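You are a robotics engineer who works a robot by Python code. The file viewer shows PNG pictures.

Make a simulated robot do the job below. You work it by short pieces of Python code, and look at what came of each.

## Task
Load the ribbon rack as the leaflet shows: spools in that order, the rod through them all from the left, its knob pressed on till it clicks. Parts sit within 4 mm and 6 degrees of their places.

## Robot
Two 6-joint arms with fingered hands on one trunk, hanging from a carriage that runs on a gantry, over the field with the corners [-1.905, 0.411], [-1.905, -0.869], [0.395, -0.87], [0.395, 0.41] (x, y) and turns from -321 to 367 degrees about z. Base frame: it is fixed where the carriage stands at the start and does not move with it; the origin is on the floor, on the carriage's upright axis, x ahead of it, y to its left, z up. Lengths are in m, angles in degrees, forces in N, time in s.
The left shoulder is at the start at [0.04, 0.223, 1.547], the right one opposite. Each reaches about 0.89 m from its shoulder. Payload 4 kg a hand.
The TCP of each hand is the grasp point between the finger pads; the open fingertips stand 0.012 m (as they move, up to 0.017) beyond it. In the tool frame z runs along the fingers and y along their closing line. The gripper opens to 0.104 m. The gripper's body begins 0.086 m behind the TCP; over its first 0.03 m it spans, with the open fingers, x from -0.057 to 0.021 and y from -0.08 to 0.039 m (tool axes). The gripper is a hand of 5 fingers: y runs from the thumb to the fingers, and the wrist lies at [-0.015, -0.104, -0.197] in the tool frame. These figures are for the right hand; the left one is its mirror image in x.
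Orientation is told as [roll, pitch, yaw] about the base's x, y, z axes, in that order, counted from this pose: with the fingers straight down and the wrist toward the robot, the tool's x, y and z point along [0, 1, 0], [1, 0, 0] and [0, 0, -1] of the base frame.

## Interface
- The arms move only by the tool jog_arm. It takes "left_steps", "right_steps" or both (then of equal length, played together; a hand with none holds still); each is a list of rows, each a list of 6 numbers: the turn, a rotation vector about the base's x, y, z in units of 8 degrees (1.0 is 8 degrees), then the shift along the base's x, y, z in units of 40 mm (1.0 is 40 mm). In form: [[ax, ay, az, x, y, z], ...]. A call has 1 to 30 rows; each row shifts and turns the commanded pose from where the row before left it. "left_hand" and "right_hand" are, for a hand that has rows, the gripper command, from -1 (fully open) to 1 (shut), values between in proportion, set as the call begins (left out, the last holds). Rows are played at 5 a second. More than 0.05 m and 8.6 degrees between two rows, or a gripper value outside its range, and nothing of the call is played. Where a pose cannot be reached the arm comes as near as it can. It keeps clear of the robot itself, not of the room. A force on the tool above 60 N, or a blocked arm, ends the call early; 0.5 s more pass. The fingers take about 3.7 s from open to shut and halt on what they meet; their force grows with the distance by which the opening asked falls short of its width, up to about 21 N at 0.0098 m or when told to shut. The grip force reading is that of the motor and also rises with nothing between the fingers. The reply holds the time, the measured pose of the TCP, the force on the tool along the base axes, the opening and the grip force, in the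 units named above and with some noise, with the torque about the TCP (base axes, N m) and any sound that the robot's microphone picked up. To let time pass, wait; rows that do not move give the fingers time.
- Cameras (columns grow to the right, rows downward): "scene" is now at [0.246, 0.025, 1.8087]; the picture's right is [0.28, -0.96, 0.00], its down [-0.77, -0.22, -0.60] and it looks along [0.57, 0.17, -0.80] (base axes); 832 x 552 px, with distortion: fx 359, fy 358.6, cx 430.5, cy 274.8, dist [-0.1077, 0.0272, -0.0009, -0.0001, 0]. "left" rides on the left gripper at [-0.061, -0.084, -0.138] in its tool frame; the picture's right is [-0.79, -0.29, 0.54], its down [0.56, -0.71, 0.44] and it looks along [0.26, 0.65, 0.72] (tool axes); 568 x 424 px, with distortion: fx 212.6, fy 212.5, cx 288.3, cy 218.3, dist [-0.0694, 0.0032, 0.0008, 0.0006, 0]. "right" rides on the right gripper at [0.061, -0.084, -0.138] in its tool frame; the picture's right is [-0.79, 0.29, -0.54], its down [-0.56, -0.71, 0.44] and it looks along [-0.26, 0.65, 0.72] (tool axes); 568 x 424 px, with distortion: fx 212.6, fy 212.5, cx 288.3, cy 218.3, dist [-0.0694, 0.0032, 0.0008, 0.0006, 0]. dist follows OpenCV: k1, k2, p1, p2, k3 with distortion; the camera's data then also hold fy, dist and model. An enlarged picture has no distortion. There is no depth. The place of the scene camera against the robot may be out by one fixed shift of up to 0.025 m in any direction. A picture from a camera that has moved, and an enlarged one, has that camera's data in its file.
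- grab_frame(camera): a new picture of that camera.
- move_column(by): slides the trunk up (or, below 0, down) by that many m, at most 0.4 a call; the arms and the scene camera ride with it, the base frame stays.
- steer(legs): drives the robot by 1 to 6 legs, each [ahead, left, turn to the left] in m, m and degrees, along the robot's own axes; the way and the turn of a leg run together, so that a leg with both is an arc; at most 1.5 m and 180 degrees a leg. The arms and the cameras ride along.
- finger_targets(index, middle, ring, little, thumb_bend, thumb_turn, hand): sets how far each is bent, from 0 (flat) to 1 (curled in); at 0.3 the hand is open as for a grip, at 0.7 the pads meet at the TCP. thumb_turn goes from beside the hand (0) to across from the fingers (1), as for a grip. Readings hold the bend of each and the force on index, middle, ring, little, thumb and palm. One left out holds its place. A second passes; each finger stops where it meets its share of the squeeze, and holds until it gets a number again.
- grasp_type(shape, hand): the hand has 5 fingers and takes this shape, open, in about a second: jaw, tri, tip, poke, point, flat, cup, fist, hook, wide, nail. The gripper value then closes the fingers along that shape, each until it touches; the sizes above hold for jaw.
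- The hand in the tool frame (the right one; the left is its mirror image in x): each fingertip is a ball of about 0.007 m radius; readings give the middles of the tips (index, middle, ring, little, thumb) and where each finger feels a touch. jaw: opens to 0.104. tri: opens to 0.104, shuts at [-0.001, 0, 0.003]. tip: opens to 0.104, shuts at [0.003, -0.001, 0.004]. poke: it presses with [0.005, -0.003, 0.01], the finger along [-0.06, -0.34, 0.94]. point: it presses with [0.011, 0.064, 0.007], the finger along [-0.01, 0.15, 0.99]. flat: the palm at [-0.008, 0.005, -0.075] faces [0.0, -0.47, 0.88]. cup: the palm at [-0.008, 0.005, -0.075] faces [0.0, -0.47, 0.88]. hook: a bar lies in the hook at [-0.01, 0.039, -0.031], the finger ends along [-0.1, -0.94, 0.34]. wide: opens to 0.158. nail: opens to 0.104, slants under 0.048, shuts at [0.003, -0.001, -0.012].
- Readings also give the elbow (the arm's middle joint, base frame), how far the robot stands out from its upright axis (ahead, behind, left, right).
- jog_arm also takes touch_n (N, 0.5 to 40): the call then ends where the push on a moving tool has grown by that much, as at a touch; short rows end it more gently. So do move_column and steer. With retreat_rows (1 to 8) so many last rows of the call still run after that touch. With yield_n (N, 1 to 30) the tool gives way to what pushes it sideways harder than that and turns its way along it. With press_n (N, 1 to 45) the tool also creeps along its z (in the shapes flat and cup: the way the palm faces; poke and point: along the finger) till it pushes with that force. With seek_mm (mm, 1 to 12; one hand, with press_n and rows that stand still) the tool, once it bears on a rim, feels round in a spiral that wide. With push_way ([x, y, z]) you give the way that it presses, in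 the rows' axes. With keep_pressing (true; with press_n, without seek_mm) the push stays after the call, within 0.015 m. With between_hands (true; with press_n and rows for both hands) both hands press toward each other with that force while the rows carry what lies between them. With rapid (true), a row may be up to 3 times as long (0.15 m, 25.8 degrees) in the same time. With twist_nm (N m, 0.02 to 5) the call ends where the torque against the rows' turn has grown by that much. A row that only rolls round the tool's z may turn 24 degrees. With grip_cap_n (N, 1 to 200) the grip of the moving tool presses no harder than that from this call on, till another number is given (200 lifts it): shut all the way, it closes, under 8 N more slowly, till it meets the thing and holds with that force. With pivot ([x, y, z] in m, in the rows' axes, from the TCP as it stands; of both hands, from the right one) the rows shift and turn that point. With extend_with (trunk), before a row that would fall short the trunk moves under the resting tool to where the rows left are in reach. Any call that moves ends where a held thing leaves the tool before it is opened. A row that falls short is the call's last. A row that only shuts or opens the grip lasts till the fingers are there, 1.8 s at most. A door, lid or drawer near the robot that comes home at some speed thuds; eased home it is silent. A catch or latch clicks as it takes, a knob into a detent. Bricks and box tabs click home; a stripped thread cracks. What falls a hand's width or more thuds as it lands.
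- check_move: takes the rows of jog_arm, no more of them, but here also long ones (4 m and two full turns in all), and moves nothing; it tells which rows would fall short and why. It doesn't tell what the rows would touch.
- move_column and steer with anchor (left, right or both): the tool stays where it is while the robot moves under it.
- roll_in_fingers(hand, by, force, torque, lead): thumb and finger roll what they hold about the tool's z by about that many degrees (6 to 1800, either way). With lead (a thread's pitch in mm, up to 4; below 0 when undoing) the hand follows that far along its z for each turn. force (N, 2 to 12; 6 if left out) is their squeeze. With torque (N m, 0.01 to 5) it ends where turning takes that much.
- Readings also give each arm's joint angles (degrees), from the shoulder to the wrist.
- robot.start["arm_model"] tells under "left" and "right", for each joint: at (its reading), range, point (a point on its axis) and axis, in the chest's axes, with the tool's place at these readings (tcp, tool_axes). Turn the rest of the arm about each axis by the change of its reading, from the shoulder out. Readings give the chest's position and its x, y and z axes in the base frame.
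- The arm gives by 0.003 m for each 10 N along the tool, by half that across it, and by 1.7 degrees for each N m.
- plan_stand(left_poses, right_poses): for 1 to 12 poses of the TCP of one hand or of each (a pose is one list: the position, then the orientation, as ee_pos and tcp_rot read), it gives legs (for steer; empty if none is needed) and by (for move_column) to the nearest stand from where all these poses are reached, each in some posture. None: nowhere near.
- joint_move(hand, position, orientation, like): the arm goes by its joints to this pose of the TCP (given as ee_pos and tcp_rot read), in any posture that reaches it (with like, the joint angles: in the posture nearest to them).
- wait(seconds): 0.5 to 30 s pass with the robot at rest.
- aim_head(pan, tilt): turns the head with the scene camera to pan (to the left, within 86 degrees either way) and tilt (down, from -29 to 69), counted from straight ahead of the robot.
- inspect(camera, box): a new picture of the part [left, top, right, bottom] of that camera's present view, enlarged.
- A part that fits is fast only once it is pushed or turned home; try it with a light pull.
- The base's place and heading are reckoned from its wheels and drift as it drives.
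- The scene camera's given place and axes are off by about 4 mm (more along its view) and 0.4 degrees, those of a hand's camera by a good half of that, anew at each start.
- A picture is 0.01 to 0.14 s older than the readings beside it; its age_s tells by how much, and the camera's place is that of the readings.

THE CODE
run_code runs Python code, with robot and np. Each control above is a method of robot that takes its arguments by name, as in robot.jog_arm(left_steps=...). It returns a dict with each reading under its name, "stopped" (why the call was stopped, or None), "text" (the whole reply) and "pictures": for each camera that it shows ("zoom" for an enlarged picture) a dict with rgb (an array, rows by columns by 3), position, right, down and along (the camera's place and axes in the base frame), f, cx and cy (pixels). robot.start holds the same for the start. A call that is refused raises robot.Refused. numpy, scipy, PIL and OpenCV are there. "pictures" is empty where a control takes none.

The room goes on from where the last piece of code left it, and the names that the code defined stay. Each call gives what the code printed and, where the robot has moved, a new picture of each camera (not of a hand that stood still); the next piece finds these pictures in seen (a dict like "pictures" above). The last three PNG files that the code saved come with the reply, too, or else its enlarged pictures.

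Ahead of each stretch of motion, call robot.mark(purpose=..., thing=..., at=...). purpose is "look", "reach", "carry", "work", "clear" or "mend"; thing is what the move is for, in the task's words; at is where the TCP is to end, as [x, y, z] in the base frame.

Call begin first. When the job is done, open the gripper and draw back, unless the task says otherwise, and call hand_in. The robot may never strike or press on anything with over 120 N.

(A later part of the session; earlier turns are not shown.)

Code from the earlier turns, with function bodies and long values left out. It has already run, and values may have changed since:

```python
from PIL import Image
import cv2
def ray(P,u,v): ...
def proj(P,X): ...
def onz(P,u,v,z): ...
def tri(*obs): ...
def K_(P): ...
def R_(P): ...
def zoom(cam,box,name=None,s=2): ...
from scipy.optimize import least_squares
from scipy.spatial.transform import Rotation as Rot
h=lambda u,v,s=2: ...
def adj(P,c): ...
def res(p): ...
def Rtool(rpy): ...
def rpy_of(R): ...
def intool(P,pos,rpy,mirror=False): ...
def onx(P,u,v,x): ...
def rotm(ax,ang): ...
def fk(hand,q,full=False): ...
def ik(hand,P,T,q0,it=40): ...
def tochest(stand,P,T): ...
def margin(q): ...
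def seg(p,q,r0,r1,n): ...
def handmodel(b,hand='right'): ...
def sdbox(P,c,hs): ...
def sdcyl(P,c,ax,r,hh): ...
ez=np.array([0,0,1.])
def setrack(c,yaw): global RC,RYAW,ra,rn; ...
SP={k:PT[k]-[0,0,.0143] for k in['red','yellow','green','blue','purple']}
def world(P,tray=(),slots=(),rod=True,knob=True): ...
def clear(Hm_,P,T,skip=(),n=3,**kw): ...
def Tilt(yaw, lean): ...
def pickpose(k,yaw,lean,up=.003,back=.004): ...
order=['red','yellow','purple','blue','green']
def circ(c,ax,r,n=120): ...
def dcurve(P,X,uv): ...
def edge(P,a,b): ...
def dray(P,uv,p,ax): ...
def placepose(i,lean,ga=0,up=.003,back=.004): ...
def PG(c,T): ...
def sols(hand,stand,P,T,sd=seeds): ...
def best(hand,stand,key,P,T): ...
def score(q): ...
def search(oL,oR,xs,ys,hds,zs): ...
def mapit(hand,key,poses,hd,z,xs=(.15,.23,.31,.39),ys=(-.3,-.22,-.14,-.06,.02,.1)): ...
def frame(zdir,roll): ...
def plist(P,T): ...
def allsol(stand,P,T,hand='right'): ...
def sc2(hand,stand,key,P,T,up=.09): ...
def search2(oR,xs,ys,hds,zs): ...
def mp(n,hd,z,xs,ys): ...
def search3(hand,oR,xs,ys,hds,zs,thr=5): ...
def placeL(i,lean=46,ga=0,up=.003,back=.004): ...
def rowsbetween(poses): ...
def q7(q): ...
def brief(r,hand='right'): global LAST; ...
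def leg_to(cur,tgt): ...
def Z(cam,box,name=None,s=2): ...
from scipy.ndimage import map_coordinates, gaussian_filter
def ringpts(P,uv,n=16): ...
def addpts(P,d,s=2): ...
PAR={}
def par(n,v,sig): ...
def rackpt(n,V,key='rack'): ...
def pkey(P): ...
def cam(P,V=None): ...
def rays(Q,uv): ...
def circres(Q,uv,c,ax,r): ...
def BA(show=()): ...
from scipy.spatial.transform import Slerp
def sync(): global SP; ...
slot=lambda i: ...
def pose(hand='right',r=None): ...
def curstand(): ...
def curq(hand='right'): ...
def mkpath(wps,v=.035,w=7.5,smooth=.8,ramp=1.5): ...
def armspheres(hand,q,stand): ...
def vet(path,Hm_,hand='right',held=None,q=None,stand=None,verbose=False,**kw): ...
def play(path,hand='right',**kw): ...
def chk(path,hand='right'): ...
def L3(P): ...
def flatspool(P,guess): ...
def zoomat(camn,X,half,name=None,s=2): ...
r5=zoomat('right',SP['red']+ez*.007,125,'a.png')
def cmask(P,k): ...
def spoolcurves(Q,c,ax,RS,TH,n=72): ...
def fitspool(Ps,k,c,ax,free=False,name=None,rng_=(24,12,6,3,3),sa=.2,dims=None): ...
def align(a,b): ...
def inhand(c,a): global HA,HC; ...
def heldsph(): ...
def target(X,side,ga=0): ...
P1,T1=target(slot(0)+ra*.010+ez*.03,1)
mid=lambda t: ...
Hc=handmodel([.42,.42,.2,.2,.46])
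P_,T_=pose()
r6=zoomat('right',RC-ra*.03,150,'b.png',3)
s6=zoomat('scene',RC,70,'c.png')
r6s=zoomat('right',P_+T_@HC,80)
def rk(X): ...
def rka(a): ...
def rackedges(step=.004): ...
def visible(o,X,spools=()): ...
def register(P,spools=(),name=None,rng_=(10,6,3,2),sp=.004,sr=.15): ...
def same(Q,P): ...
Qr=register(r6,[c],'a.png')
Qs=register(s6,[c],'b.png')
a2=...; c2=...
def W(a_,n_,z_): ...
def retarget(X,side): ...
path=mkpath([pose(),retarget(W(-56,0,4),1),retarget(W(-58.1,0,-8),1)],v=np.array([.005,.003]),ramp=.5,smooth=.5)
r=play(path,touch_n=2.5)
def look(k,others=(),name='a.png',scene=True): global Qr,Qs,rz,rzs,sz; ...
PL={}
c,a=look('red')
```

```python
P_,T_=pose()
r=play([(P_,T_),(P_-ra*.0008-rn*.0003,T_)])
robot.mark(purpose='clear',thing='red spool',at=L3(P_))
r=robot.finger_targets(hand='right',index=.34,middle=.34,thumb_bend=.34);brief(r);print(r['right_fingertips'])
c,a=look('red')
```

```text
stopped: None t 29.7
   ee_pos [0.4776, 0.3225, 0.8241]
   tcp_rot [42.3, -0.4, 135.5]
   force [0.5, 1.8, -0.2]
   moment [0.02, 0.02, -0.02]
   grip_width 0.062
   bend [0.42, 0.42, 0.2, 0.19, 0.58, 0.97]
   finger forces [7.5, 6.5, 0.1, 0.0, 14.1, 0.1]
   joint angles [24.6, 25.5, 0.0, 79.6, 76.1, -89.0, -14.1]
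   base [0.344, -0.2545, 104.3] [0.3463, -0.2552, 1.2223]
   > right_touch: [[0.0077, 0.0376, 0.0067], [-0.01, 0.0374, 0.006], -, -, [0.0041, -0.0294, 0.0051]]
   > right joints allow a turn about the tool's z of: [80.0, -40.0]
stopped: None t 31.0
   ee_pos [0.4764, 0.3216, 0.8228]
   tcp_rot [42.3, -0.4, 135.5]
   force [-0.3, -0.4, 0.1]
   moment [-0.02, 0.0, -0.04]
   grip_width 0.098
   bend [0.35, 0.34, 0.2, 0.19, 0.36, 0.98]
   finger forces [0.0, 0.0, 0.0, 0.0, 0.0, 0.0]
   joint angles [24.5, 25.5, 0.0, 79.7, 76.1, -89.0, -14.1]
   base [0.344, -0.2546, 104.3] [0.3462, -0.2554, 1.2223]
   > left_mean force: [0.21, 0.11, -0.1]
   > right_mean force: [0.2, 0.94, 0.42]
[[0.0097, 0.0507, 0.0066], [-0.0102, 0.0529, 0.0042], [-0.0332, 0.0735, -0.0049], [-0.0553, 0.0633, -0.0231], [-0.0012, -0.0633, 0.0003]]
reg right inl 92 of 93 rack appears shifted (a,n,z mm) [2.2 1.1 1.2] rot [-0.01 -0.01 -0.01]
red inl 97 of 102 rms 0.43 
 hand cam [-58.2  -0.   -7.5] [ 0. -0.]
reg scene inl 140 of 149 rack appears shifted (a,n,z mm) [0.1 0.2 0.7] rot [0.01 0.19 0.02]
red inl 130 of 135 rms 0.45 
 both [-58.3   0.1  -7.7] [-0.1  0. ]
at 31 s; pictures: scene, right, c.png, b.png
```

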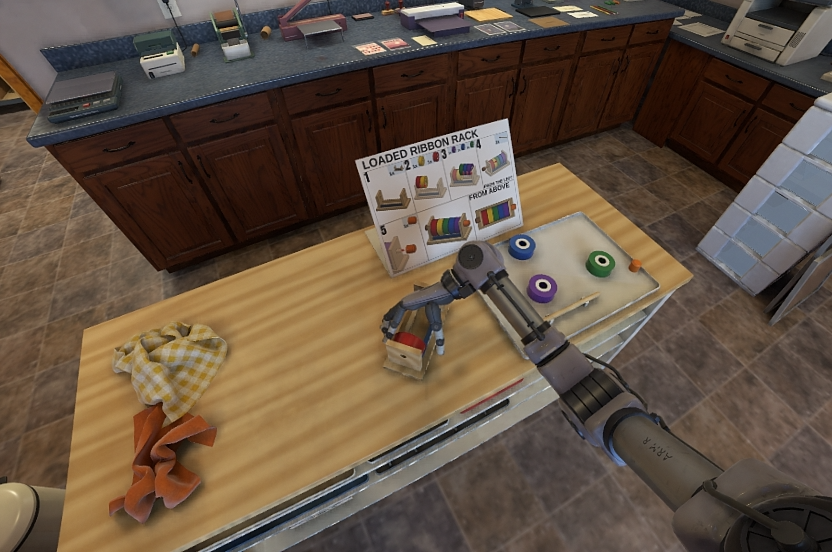

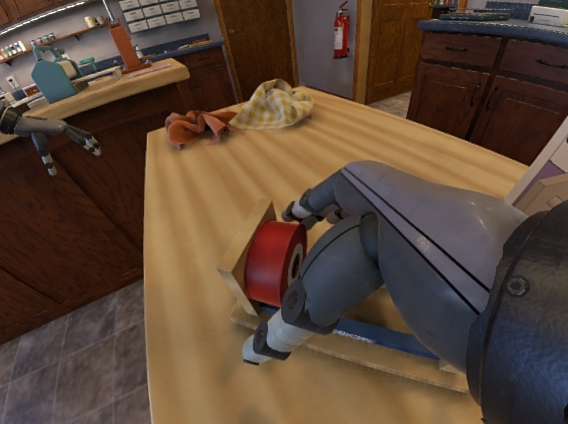

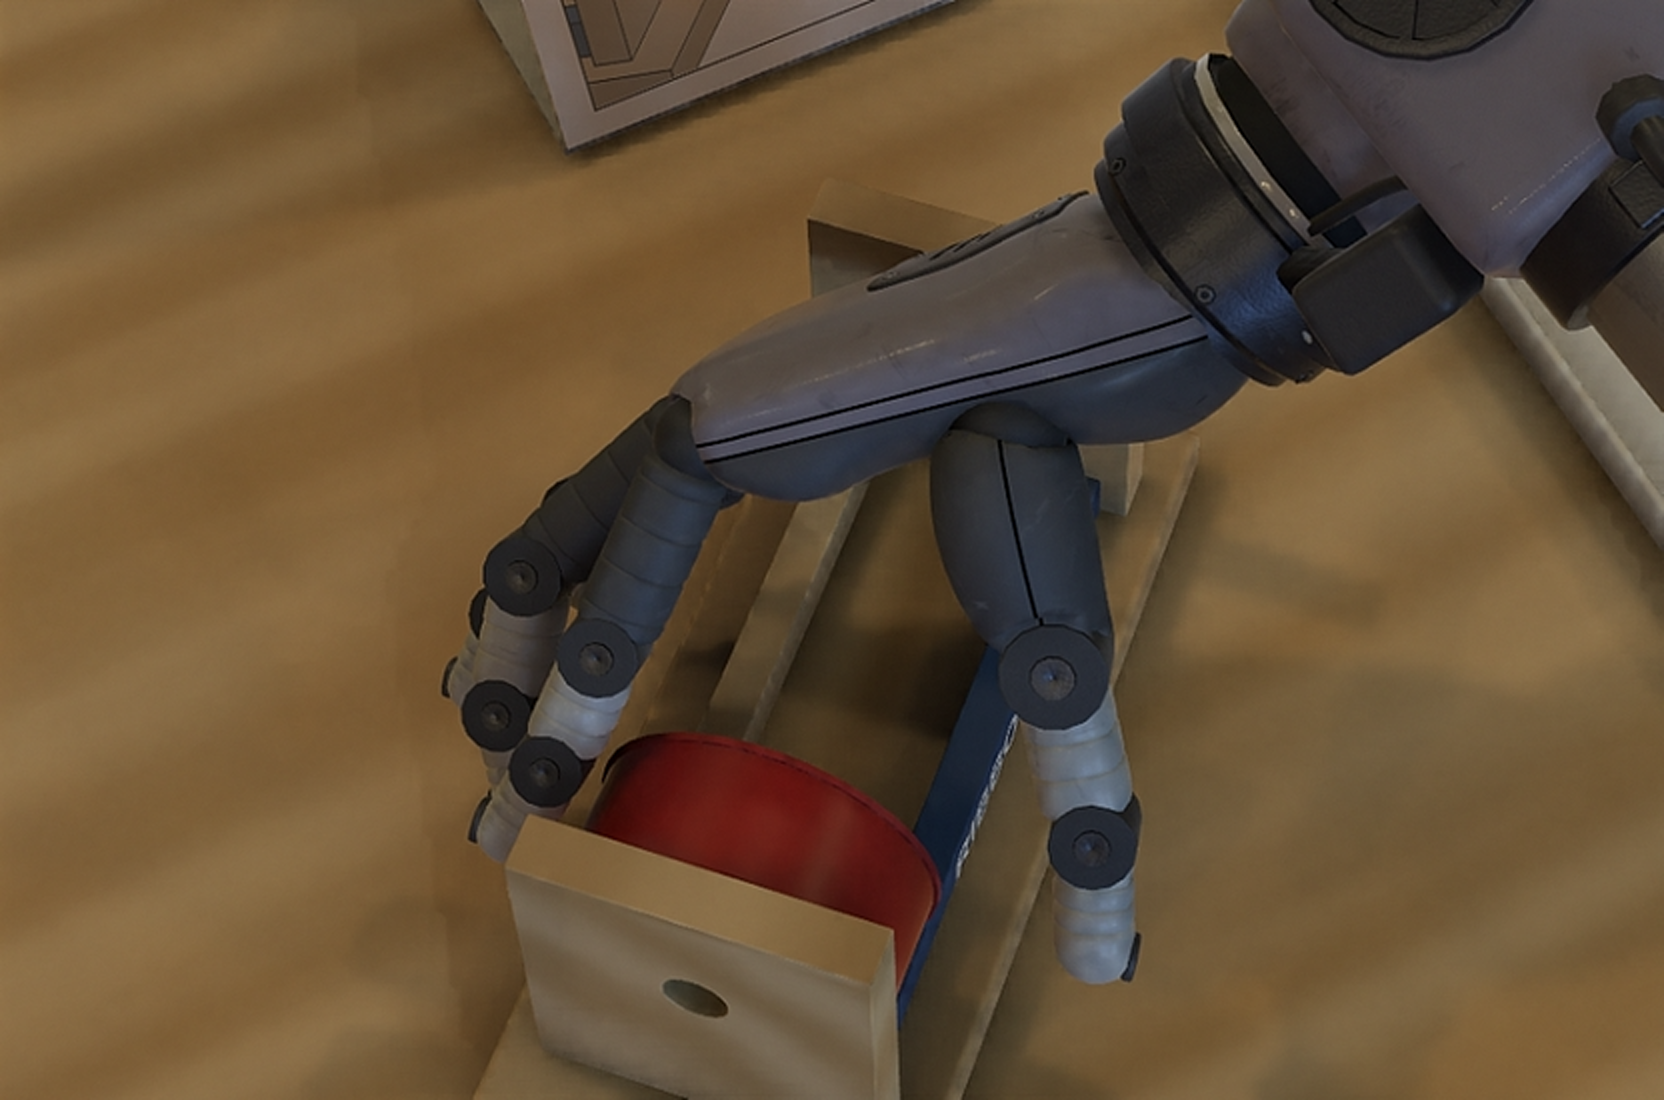

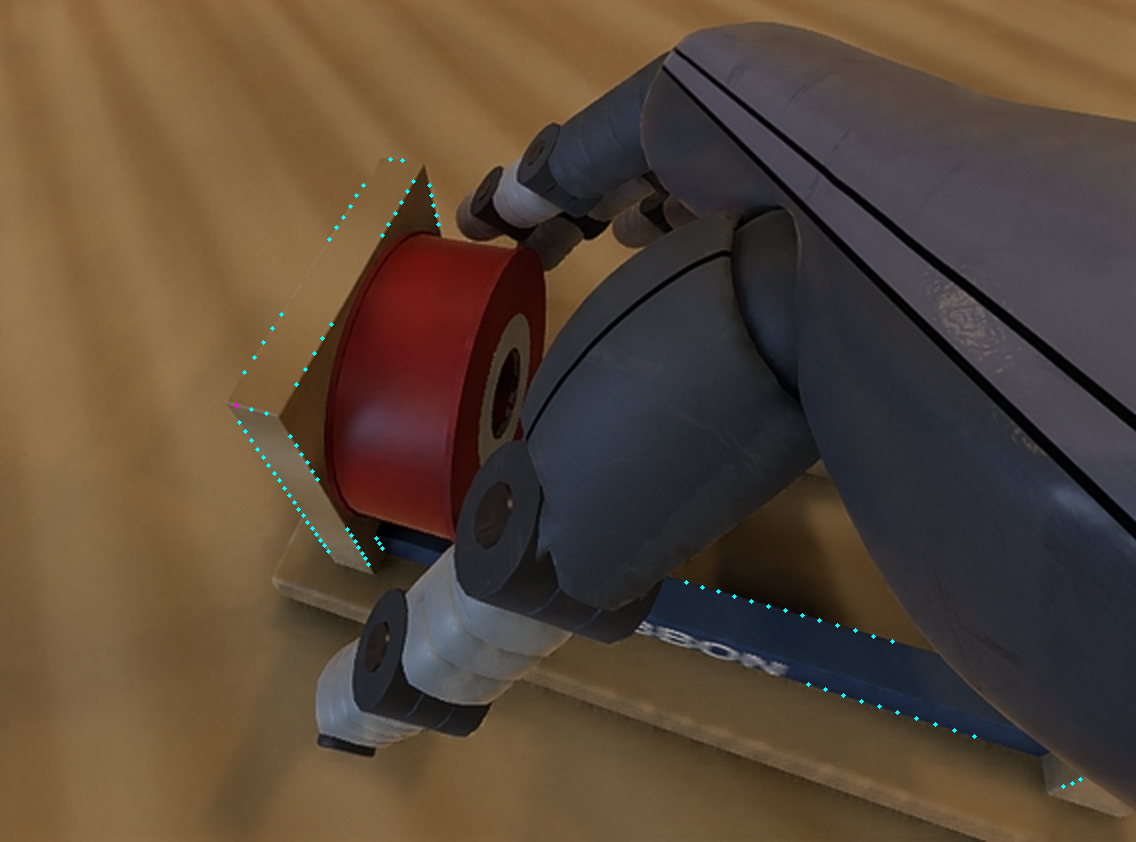

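```python
PL['red']=c;DZ=-.0076
def world(P,tray=(),slots=(),rod=True,knob=True):
    D={}
    D['table']=sdbox(P,np.array([.51,.45,.38]),np.array([.745,.28,.381]))
    D['trayfloor']=sdbox(P,np.array([.914,.347,.7615]),np.array([.22,.16,.003]))
    for n,c,hs in[('rimN',[.697,.35,.769],[.003,.16,.007]),('rimF',[1.135,.345,.769],[.003,.16,.007]),('rimL',[.914,.509,.769],[.22,.003,.007]),('rimR',[.914,.189,.769],[.22,.003,.007])]:D[n]=sdbox(P,np.array(c),np.array(hs))
    Q=np.c_[(P-RC)@ra,(P-RC)@rn,P[:,2]-RC[2]]
    D['upL']=sdbox(Q,np.array([-.0785,0,-.0108]),np.array([.0058,.036,.040]));D['upR']=sdbox(Q,np.array([.0785,0,-.0108]),np.array([.0058,.036,.040]))
    D['base']=sdbox(Q,np.array([0,0,-.0545]),np.array([.1,.045,.006]));Q2=Q.copy();Q2[:,1]=np.abs(Q[:,1]);D['rails']=sdbox(Q2,np.array([0,.025,-.0425]),np.array([.073,.005,.006]))
    u=np.array([0,.146,.263]);L=np.linalg.norm(u);u/=L;w=np.cross([1,0,0],u);V=P-[.736,.541,.761]
    D['leaflet']=sdbox(np.c_[V[:,0],V@u,V@w],np.array([0,L/2,-.02]),np.array([.213,L/2,.02]))
    for k in tray:D[k]=sdcyl(P,SP[k],ez,.0348,.014)
    for k in PL:D['in_'+k]=sdcyl(P,PL[k],ra,.0348,.014)
    if rod:D['rod']=np.minimum(sdcyl(P,np.array([.868,.247,.779]),np.array([1,0,0.]),.010,.095),sdcyl(P,np.array([.764,.2485,.779]),np.array([1,0,0.]),.012,.012))
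    if knob:D['knob']=sdcyl(P,np.array([1.115,.267,.7785]),ez,.013,.014)
    return D
sy=zoomat('scene',SP['yellow'],70,'a.png');print(fitspool([sy],'yellow',SP['yellow'],ez,sa=1e-4),SP['yellow'])
H84=handmodel([.375]*5)
for yw in range(125,152,4):print(yw,clear(H84,*pickpose('yellow',yw,51,up=.003,back=.003),tray=order[2:],n=4))
P,T=pickpose('yellow',137,51,up=.003,back=.003)
P0,T0=pose();sl=Slerp([0,1],Rot.from_matrix([T0,T]));mid=lambda t:sl([t]).as_matrix()[0]
path=mkpath([(P0,T0),(P0+ez*.07+ra*.025,T0),(np.array([.63,.41,.915]),mid(.5)),(P+ez*.075,mid(.95)),(P+ez*.038,T)],v=np.array([.022,.035,.035,.02]),smooth=1.2)
vet(path,H84,tray=order[1:]);chk(path)
```

```text
code40:37: RuntimeWarning: Mean of empty slice.
  e=s.fun[7:];print(k,'inl',(np.abs(e)<1.2).sum(),'of',len(e),'rms',np.sqrt((e[np.abs(e)<1.2]**2).mean()).round(2),x[5:] if free else '')
numpy/_core/_methods.py:144: RuntimeWarning: invalid value encountered in scalar divide
  ret = ret.dtype.type(ret / rcount)
yellow inl 0 of 0 rms nan 
(array([0.7539, 0.4672, 0.7788]), array([0., 0., 1.])) [0.7539 0.4672 0.7788]
125 [(-2.1, 'rimL', 'i2'), (2.0, 'trayfloor', 'i2'), (5.5, 'table', 'i2'), (5.9, 'rimN', 'i1')]
129 [(0.5, 'rimL', 'i2'), (2.0, 'trayfloor', 'i2'), (4.5, 'rimN', 'i2'), (5.5, 'table', 'i2')]
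133 [(2.0, 'trayfloor', 'i2'), (3.2, 'rimN', 'i2'), (3.3, 'rimL', 'i2'), (5.5, 'table', 'i2')]
137 [(2.0, 'rimN', 'i2'), (2.0, 'trayfloor', 'i2'), (5.5, 'table', 'i2'), (6.2, 'rimL', 'i2')]
141 [(0.9, 'rimN', 'i2'), (2.0, 'trayfloor', 'i2'), (5.5, 'table', 'i2'), (7.7, 'rimL', 'm2')]
145 [(-0.1, 'rimN', 'i2'), (2.0, 'trayfloor', 'i2'), (5.5, 'table', 'i2'), (8.9, 'rimL', 'm2')]
149 [(-1.0, 'rimN', 'i2'), (2.0, 'trayfloor', 'i2'), (5.5, 'table', 'i2'), (10.4, 'rimL', 'm2')]
rows 19 hand [(5.4, 'in_red', 'i2', 0), (5.6, 'in_red', 'm2', 1), (11.4, 'in_red', 'm2', 2)] arm (76.1, 'upR', 'arm', 0)
 q end [ 11.  32.  83.  18. -37. -48.] min margin 22 max q6 -37 max dq 8 ik err 0.2
every row is in reach
at 31 s; pictures: scene, a.png
```

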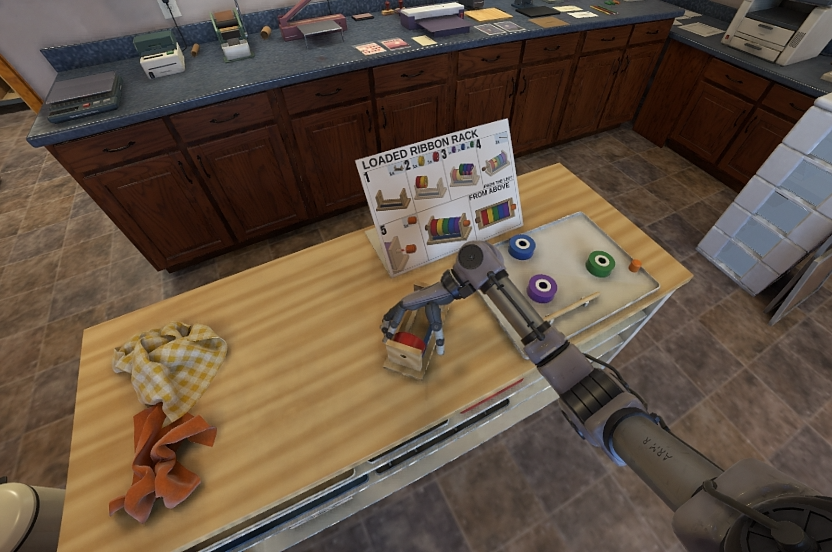

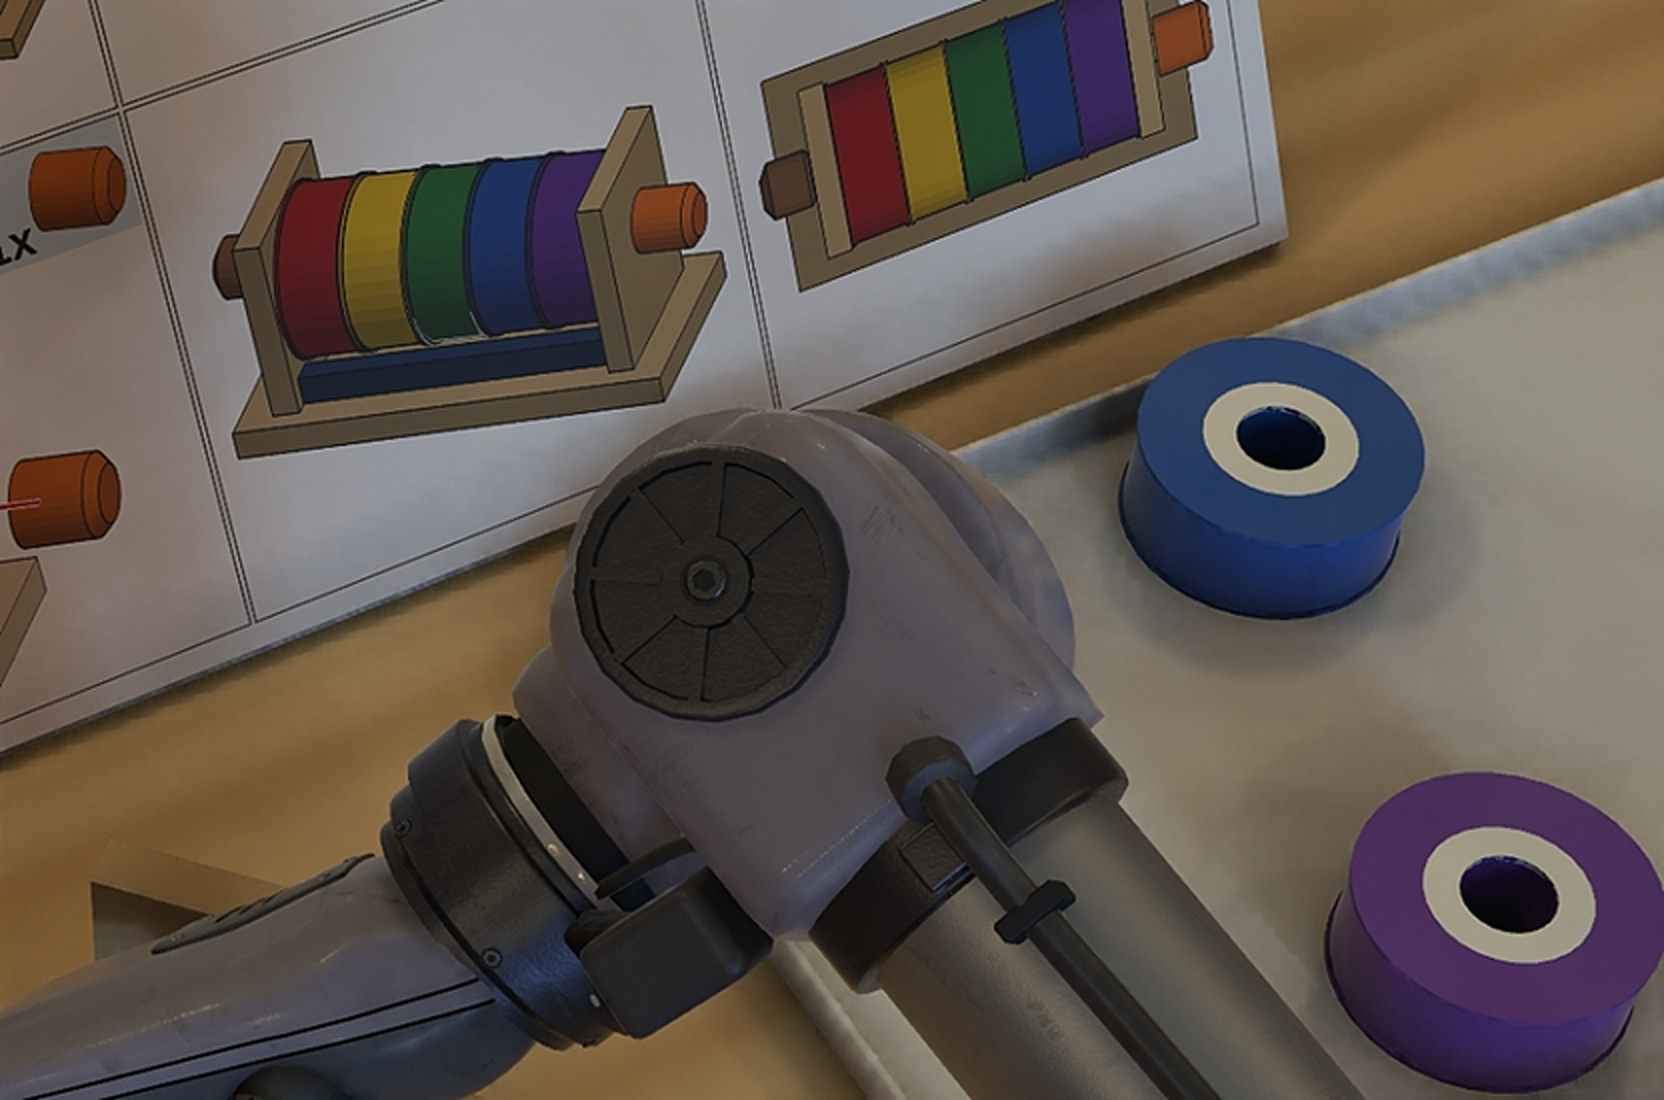

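```python
P,T=pickpose('yellow',134,51,up=.003,back=.003)
sl=Slerp([0,1],Rot.from_matrix([T0,T]))
path=mkpath([(P0,T0),(P0+ez*.07+ra*.025+rn*.006,T0),(np.array([.63,.41,.915]),mid(.5)),(P+ez*.075,mid(.95)),(P+ez*.038,T)],v=np.array([.022,.035,.035,.02]),smooth=1.2)
robot.mark(purpose='reach',thing='yellow spool',at=L3(P))
r=play(path,right_hand=-0.62);print(path[-1][0],r['right_fingertips'])
r7=zoomat('right',SP['yellow']+ez*.007,95,'b.png');print(fitspool([r7],'yellow',SP['yellow'],ez,sa=1e-4,name='a.png'),SP['yellow'])
```

```text
stopped: None t 35.3
   ee_pos [0.7473, 0.4597, 0.8239]
   tcp_rot [-51.4, 0.0, 133.8]
   force [-0.5, 0.2, -0.5]
   moment [0.03, 0.04, 0.0]
   grip_width 0.0841
   bend [0.38, 0.37, 0.37, 0.39, 0.38, 0.98]
   finger forces [0.0, 0.0, 0.0, 0.0, 0.0, 0.1]
   joint angles [11.3, 30.7, 0.0, 83.1, 11.4, -37.4, -42.6]
   base [0.344, -0.2546, 104.3] [0.3463, -0.2554, 1.2224]
   > right joints allow a turn about the tool's z of: [20.0, -160.0]
[0.7479 0.4614 0.8242] [[0.0097, 0.0487, 0.0049], [-0.0104, 0.0488, 0.0047], [-0.0298, 0.0502, -0.0004], [-0.0532, 0.0477, -0.0147], [-0.0007, -0.05, 0.0033]]
yellow inl 143 of 143 rms 0.28 
(array([0.7547, 0.4673, 0.7779]), array([ 0., -0.,  1.])) [0.7539 0.4672 0.7788]
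at 35 s; pictures: scene, right, b.png, a.png
```

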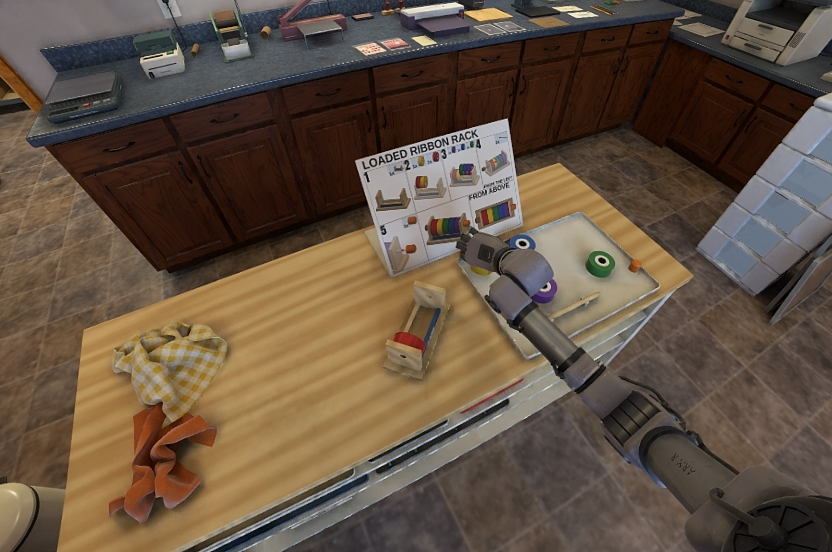

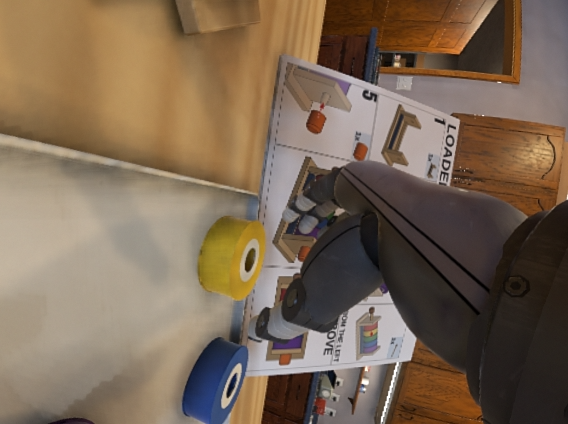

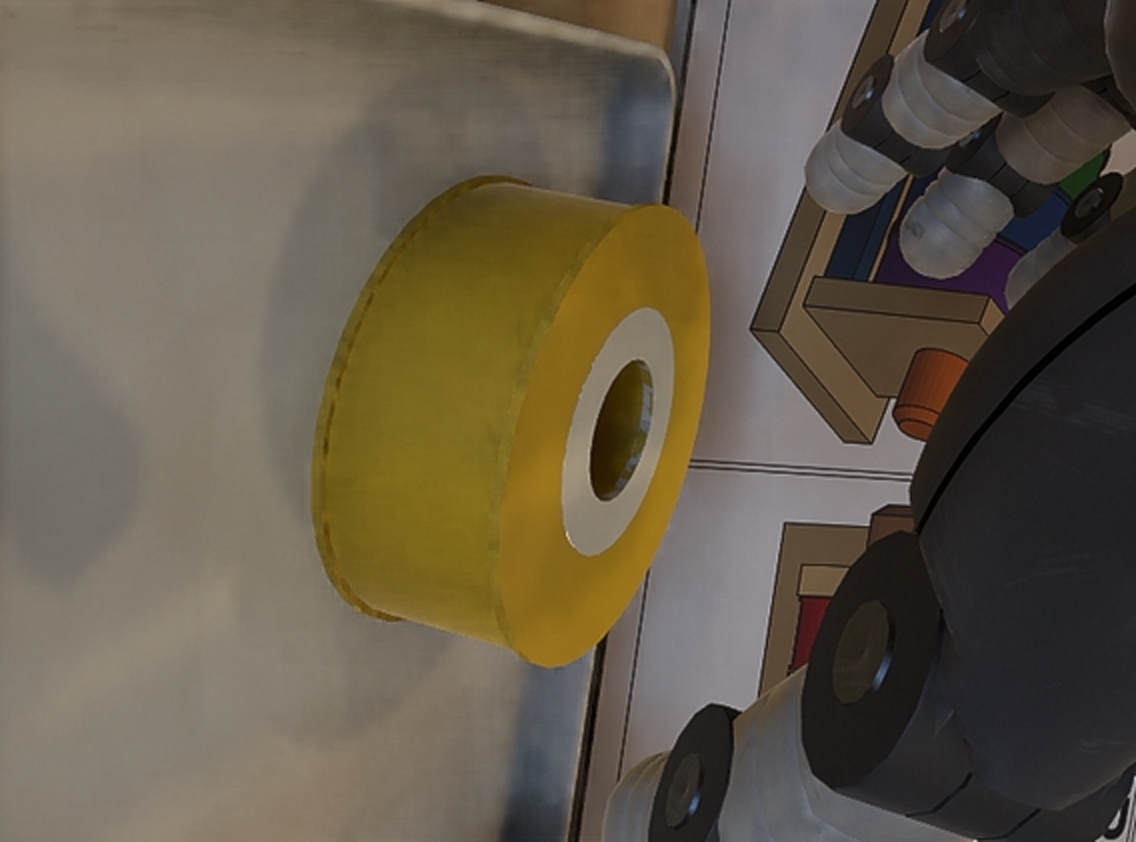

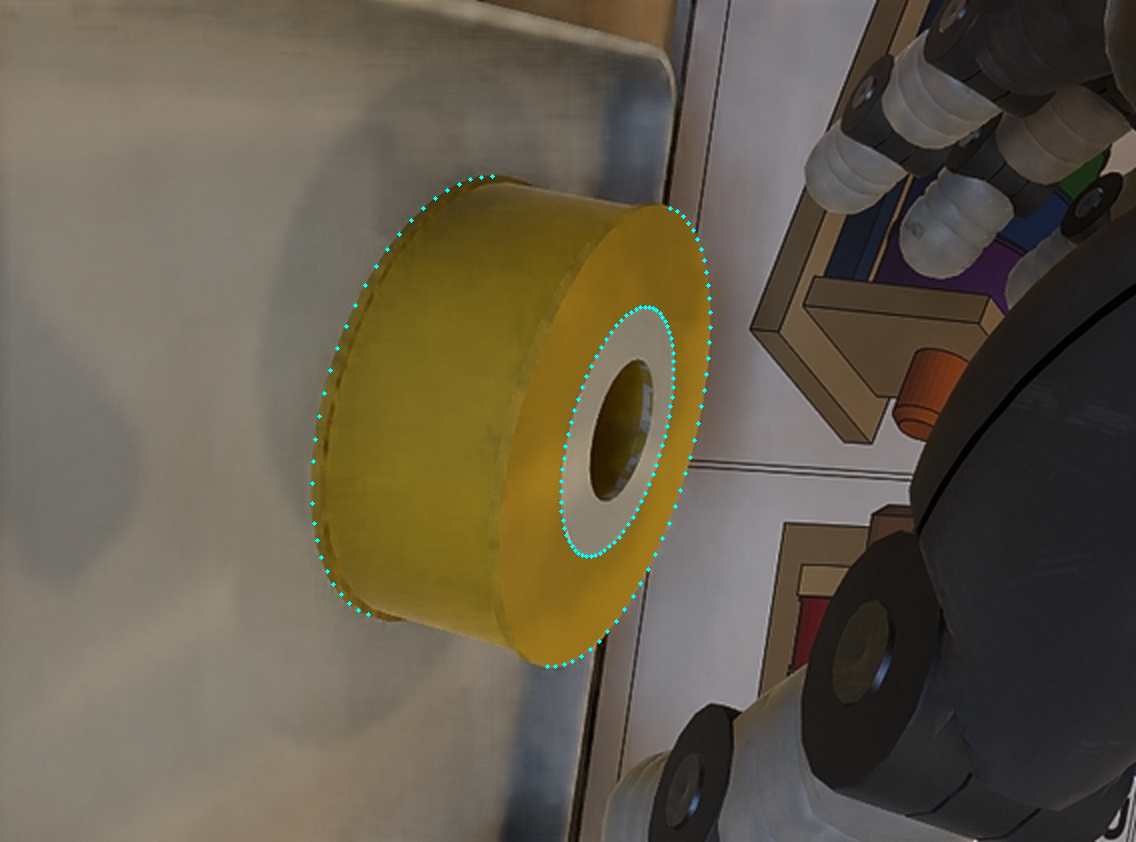

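```python
P_,T_=pose();print(T_.T@(r7['position']-P_))
SP['yellow']=np.array([.7545,.4673,.7782])
P,T=pickpose('yellow',134,51,up=.0025,back=.003);P=P-T[:,1]*.002
path=mkpath([pose(),(P,T)],v=.008,ramp=.5)
r=play(path,touch_n=4);print(P)
def grab(k):
    global r5
    r=robot.finger_targets(hand='right',index=.6,middle=.6,thumb_bend=.6,**(dict(ring=.2,little=.2) if k in('red','yellow') else {}));brief(r);print(r['right_fingertips'],r['right_gripper_force'])
    r5=zoomat('right',SP[k],80);P_,T_=pose();print(T_.T@(r5['position']-P_))
    c,a=fitspool([r5],k,SP[k],ez,name='a.png');print(c,a);inhand(c,a)
rr=zoomat('right',SP['yellow'],80);c,a=fitspool([rr],'yellow',SP['yellow'],ez,name='a.png');inhand(c,a)
if r['stopped'] is None and np.linalg.norm(HC-[0,.002,.011])<.004:grab('yellow')
```

```text
[ 0.0604 -0.0845 -0.1388]
stopped: None t 37.3
   ee_pos [0.7506, 0.4607, 0.784]
   tcp_rot [-50.8, 0.2, 133.8]
   force [-0.2, -0.1, -0.2]
   moment [-0.02, 0.01, 0.03]
   grip_width 0.0841
   bend [0.38, 0.37, 0.37, 0.39, 0.38, 0.98]
   finger forces [0.0, 0.0, 0.1, 0.1, 0.0, 0.0]
   joint angles [12.2, 28.4, 0.0, 75.9, 11.3, -31.6, -45.1]
   base [0.344, -0.2546, 104.3] [0.3463, -0.2555, 1.2224]
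   > right joints allow a turn about the tool's z of: [10.0, -120.0]
[0.7498 0.46   0.7851]
yellow inl 107 of 108 rms 0.44 
in hand [-0.0005  0.0026  0.0102] [-0.7759 -0.0013 -0.6308]
stopped: None t 38.5
   ee_pos [0.7503, 0.4602, 0.7853]
   tcp_rot [-50.8, 0.4, 133.8]
   force [-0.5, -0.4, 2.2]
   moment [-0.03, -0.1, -0.03]
   grip_width 0.0612
   bend [0.44, 0.42, 0.2, 0.23, 0.39, 0.98]
   finger forces [7.1, 5.8, 0.0, 0.1, 13.9, 0.0]
   joint angles [12.2, 28.3, 0.0, 76.0, 11.1, -31.8, -44.9]
   base [0.344, -0.2546, 104.3] [0.3462, -0.2554, 1.2224]
   > left_mean force: [0.11, 0.28, 0.31]
   > right_mean force: [-0.24, -0.55, 1.06]
   > right_touch: [[0.0073, 0.036, 0.0055], [-0.0109, 0.037, 0.005], -, -, [0.0021, -0.0308, 0.0059]]
[[0.0091, 0.041, 0.005], [-0.0109, 0.0423, 0.006], [-0.032, 0.0735, -0.0052], [-0.0549, 0.0587, -0.0209], [0.0024, -0.0362, 0.0048]] 13.8
[ 0.0612 -0.0843 -0.1388]
yellow inl 85 of 92 rms 0.4 
[0.756  0.4674 0.7788] [ 0.0024 -0.0026  1.    ]
in hand [-0.0007  0.0013  0.0111] [-0.7749 -0.0106 -0.6321]
at 38 s; pictures: scene, right, a.png
```

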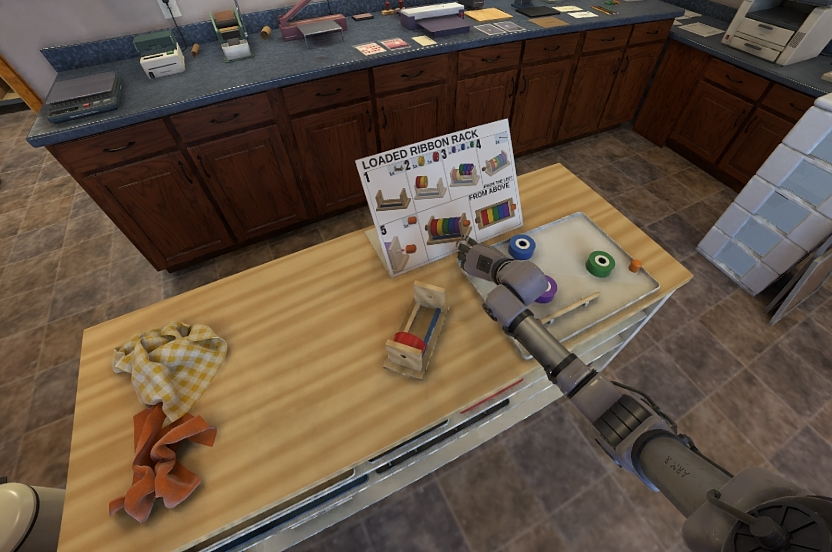

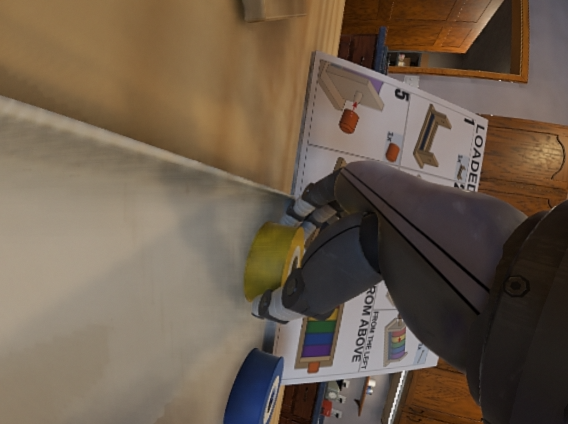

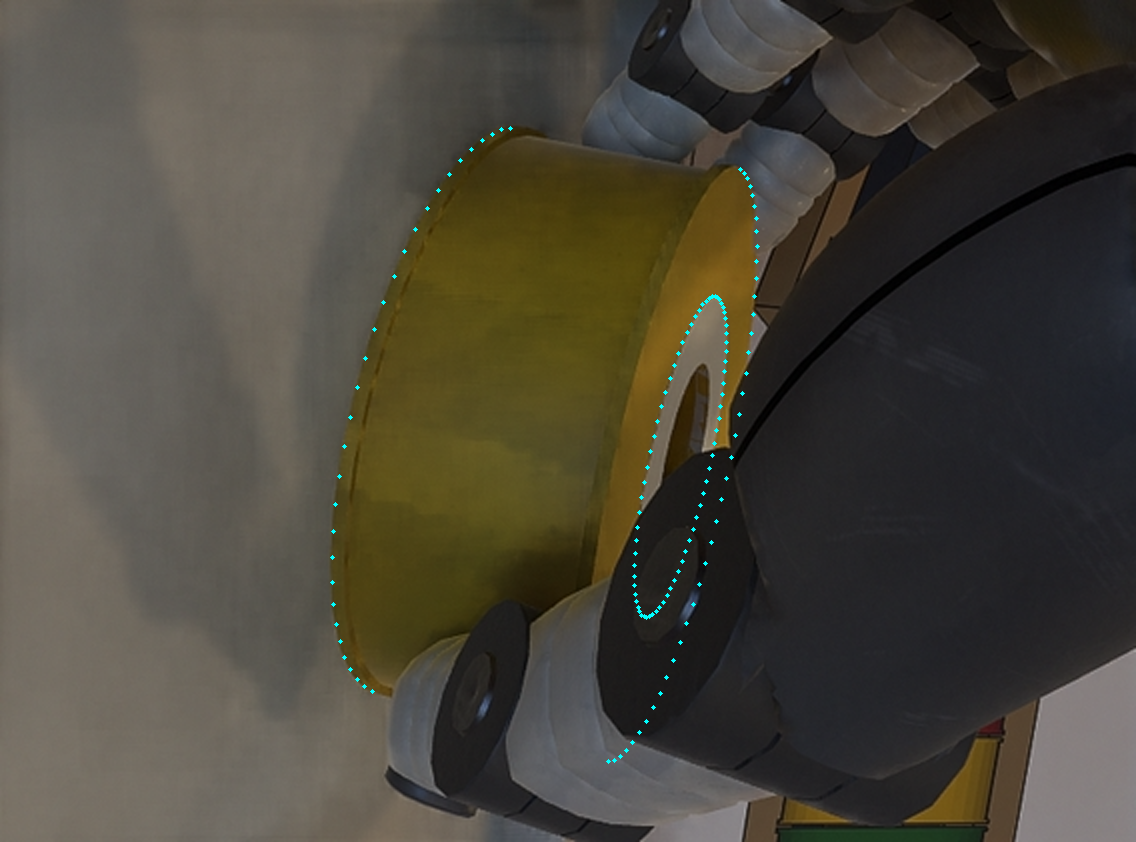

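```python
for ga in(0,6,12):print(ga,clear(Hc,*target(W(-30,0,-7.6),1,ga)))
P0,T0=pose();P1,T1=target(W(-22,0,20),1,8)
sl=Slerp([0,1],Rot.from_matrix([T0,T1]))
path=mkpath([(P0,T0),(P0+ez*.06,T0),(np.array([.68,.41,.91]),mid(.35)),(P1+ez*.06+ra*.02-rn*.015,T1),(P1,T1)],v=np.array([.022,.035,.035,.02]),smooth=1.2)
vet(path,Hc,held=heldsph(),tray=order[2:]);chk(path)
```

```text
0 [(-0.1, 'upR', 'l0'), (3.0, 'in_red', 'i2'), (21.2, 'rails', 'm2')]
6 [(1.2, 'upR', 'l0'), (3.0, 'in_red', 'i2'), (23.0, 'rails', 't2')]
12 [(2.4, 'upR', 'l0'), (3.0, 'in_red', 'i2'), (19.0, 'rails', 't2')]
rows 20 hand [(-0.2, 'trayfloor', 'i2', 0), (6.9, 'trayfloor', 'i2', 1), (16.7, 'upR', 'l1', 20)] arm (85.4, 'rimN', 'arm', 0)
 q end [ 25.  31.  80.  83. -84. -19.] min margin 29 max q6 -32 max dq 8 ik err 0.1
 held [(0.2, 'trayfloor'), (3.6, 'rimL'), (16.6, 'rimL'), (37.3, 'rimL'), (54.7, 'rimL'), (69.2, 'rimL'), (77.5, 'rimN'), (79.6, 'upR'), (71.0, 'upR'), (60.1, 'upR'), (45.9, 'upR'), (26.9, 'upR'), (12.3, 'upR'), (16.6, 'upR'), (23.7, 'upR'), (42.4, 'upR'), (34.5, 'in_red'), (21.8, 'in_red'), (15.8, 'in_red'), (10.3, 'in_red'), (8.3, 'in_red')]
every row is in reach
at 38 s; pictures: scene
```

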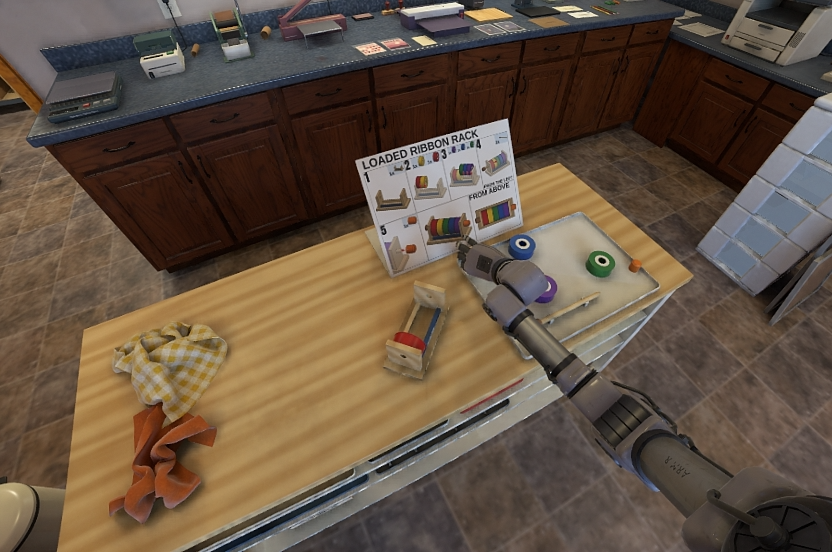

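```python
for ga in(15,20):print(ga,clear(Hc,*target(W(-30,0,-7.6),1,ga)))
P1,T1=target(W(-22,0,18),1,15)
sl=Slerp([0,1],Rot.from_matrix([T0,T1]))
path=mkpath([(P0,T0),(P0+ez*.06-np.array([0,.004,0]),T0),(np.array([.68,.40,.92]),mid(.35)),(P1+ez*.07+ra*.02-rn*.02,T1),(P1,T1)],v=np.array([.022,.035,.035,.02]),smooth=1.2)
vet(path,Hc,held=heldsph(),tray=order[2:])
robot.mark(purpose='carry',thing='yellow spool',at=L3(target(W(-30,0,-7.6),1,15)[0]))
r=play(path);print(r['right_fingertips'])
c,a=look('yellow',['red'])
```

```text
15 [(2.8, 'upR', 'l0'), (3.0, 'in_red', 'i2'), (16.9, 'rails', 't2')]
20 [(2.3, 'upR', 'palm'), (3.0, 'in_red', 'i2'), (13.5, 'rails', 't2')]
rows 21 hand [(-0.2, 'trayfloor', 'i2', 0), (6.8, 'trayfloor', 'i2', 1), (18.2, 'upR', 'l1', 21)] arm (85.4, 'rimN', 'arm', 0)
 q end [ 22.  33.  80.  90. -78. -25.] min margin 36 max q6 -32 max dq 9 ik err 0.1
 held [(0.2, 'trayfloor'), (4.1, 'rimL'), (16.6, 'rimL'), (37.0, 'rimL'), (55.8, 'rimL'), (71.9, 'rimN'), (82.2, 'rimN'), (82.1, 'upR'), (76.8, 'upR'), (67.4, 'upR'), (53.3, 'upR'), (35.9, 'upR'), (23.3, 'upR'), (23.2, 'upR'), (28.9, 'upR'), (40.7, 'upR'), (46.0, 'in_red'), (30.0, 'in_red'), (19.7, 'in_red'), (14.6, 'in_red'), (9.9, 'in_red'), (8.3, 'in_red')]
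stopped: None t 43.0
   ee_pos [0.4989, 0.3436, 0.8471]
   tcp_rot [39.1, -15.0, 133.7]
   force [-1.0, 0.3, -0.8]
   moment [0.01, -0.02, 0.0]
   grip_width 0.0612
   bend [0.44, 0.42, 0.2, 0.21, 0.36, 0.97]
   finger forces [7.5, 5.6, 0.1, 0.0, 14.0, 0.0]
   joint angles [21.5, 32.5, 0.0, 80.8, 89.7, -77.7, -25.0]
   base [0.344, -0.2546, 104.3] [0.3463, -0.2555, 1.2224]
   > right_touch: [[0.0091, 0.0363, 0.0056], [-0.0101, 0.0391, 0.0046], -, -, [0.0036, -0.0295, 0.0066]]
   > right joints allow a turn about the tool's z of: [100.0, -40.0]
[[0.0092, 0.041, 0.005], [-0.0109, 0.0423, 0.006], [-0.0329, 0.073, -0.0054], [-0.0561, 0.0608, -0.0215], [0.0041, -0.0348, 0.0056]]
reg right inl 166 of 169 rack appears shifted (a,n,z mm) [ 2.7 -0.7  0.6] rot [-0.05  0.01 -0.  ]
yellow inl 59 of 85 rms 0.51 
 hand cam [-27.5   2.6  16.1] [-0.8 -2.4]
reg scene inl 102 of 105 rack appears shifted (a,n,z mm) [-0.1  0.   0.6] rot [0.02 0.09 0.03]
yellow inl 115 of 157 rms 0.51 
 both [-27.5   2.7  16.4] [-1.1 -2.8]
at 43 s; pictures: scene, right, c.png, b.png
```

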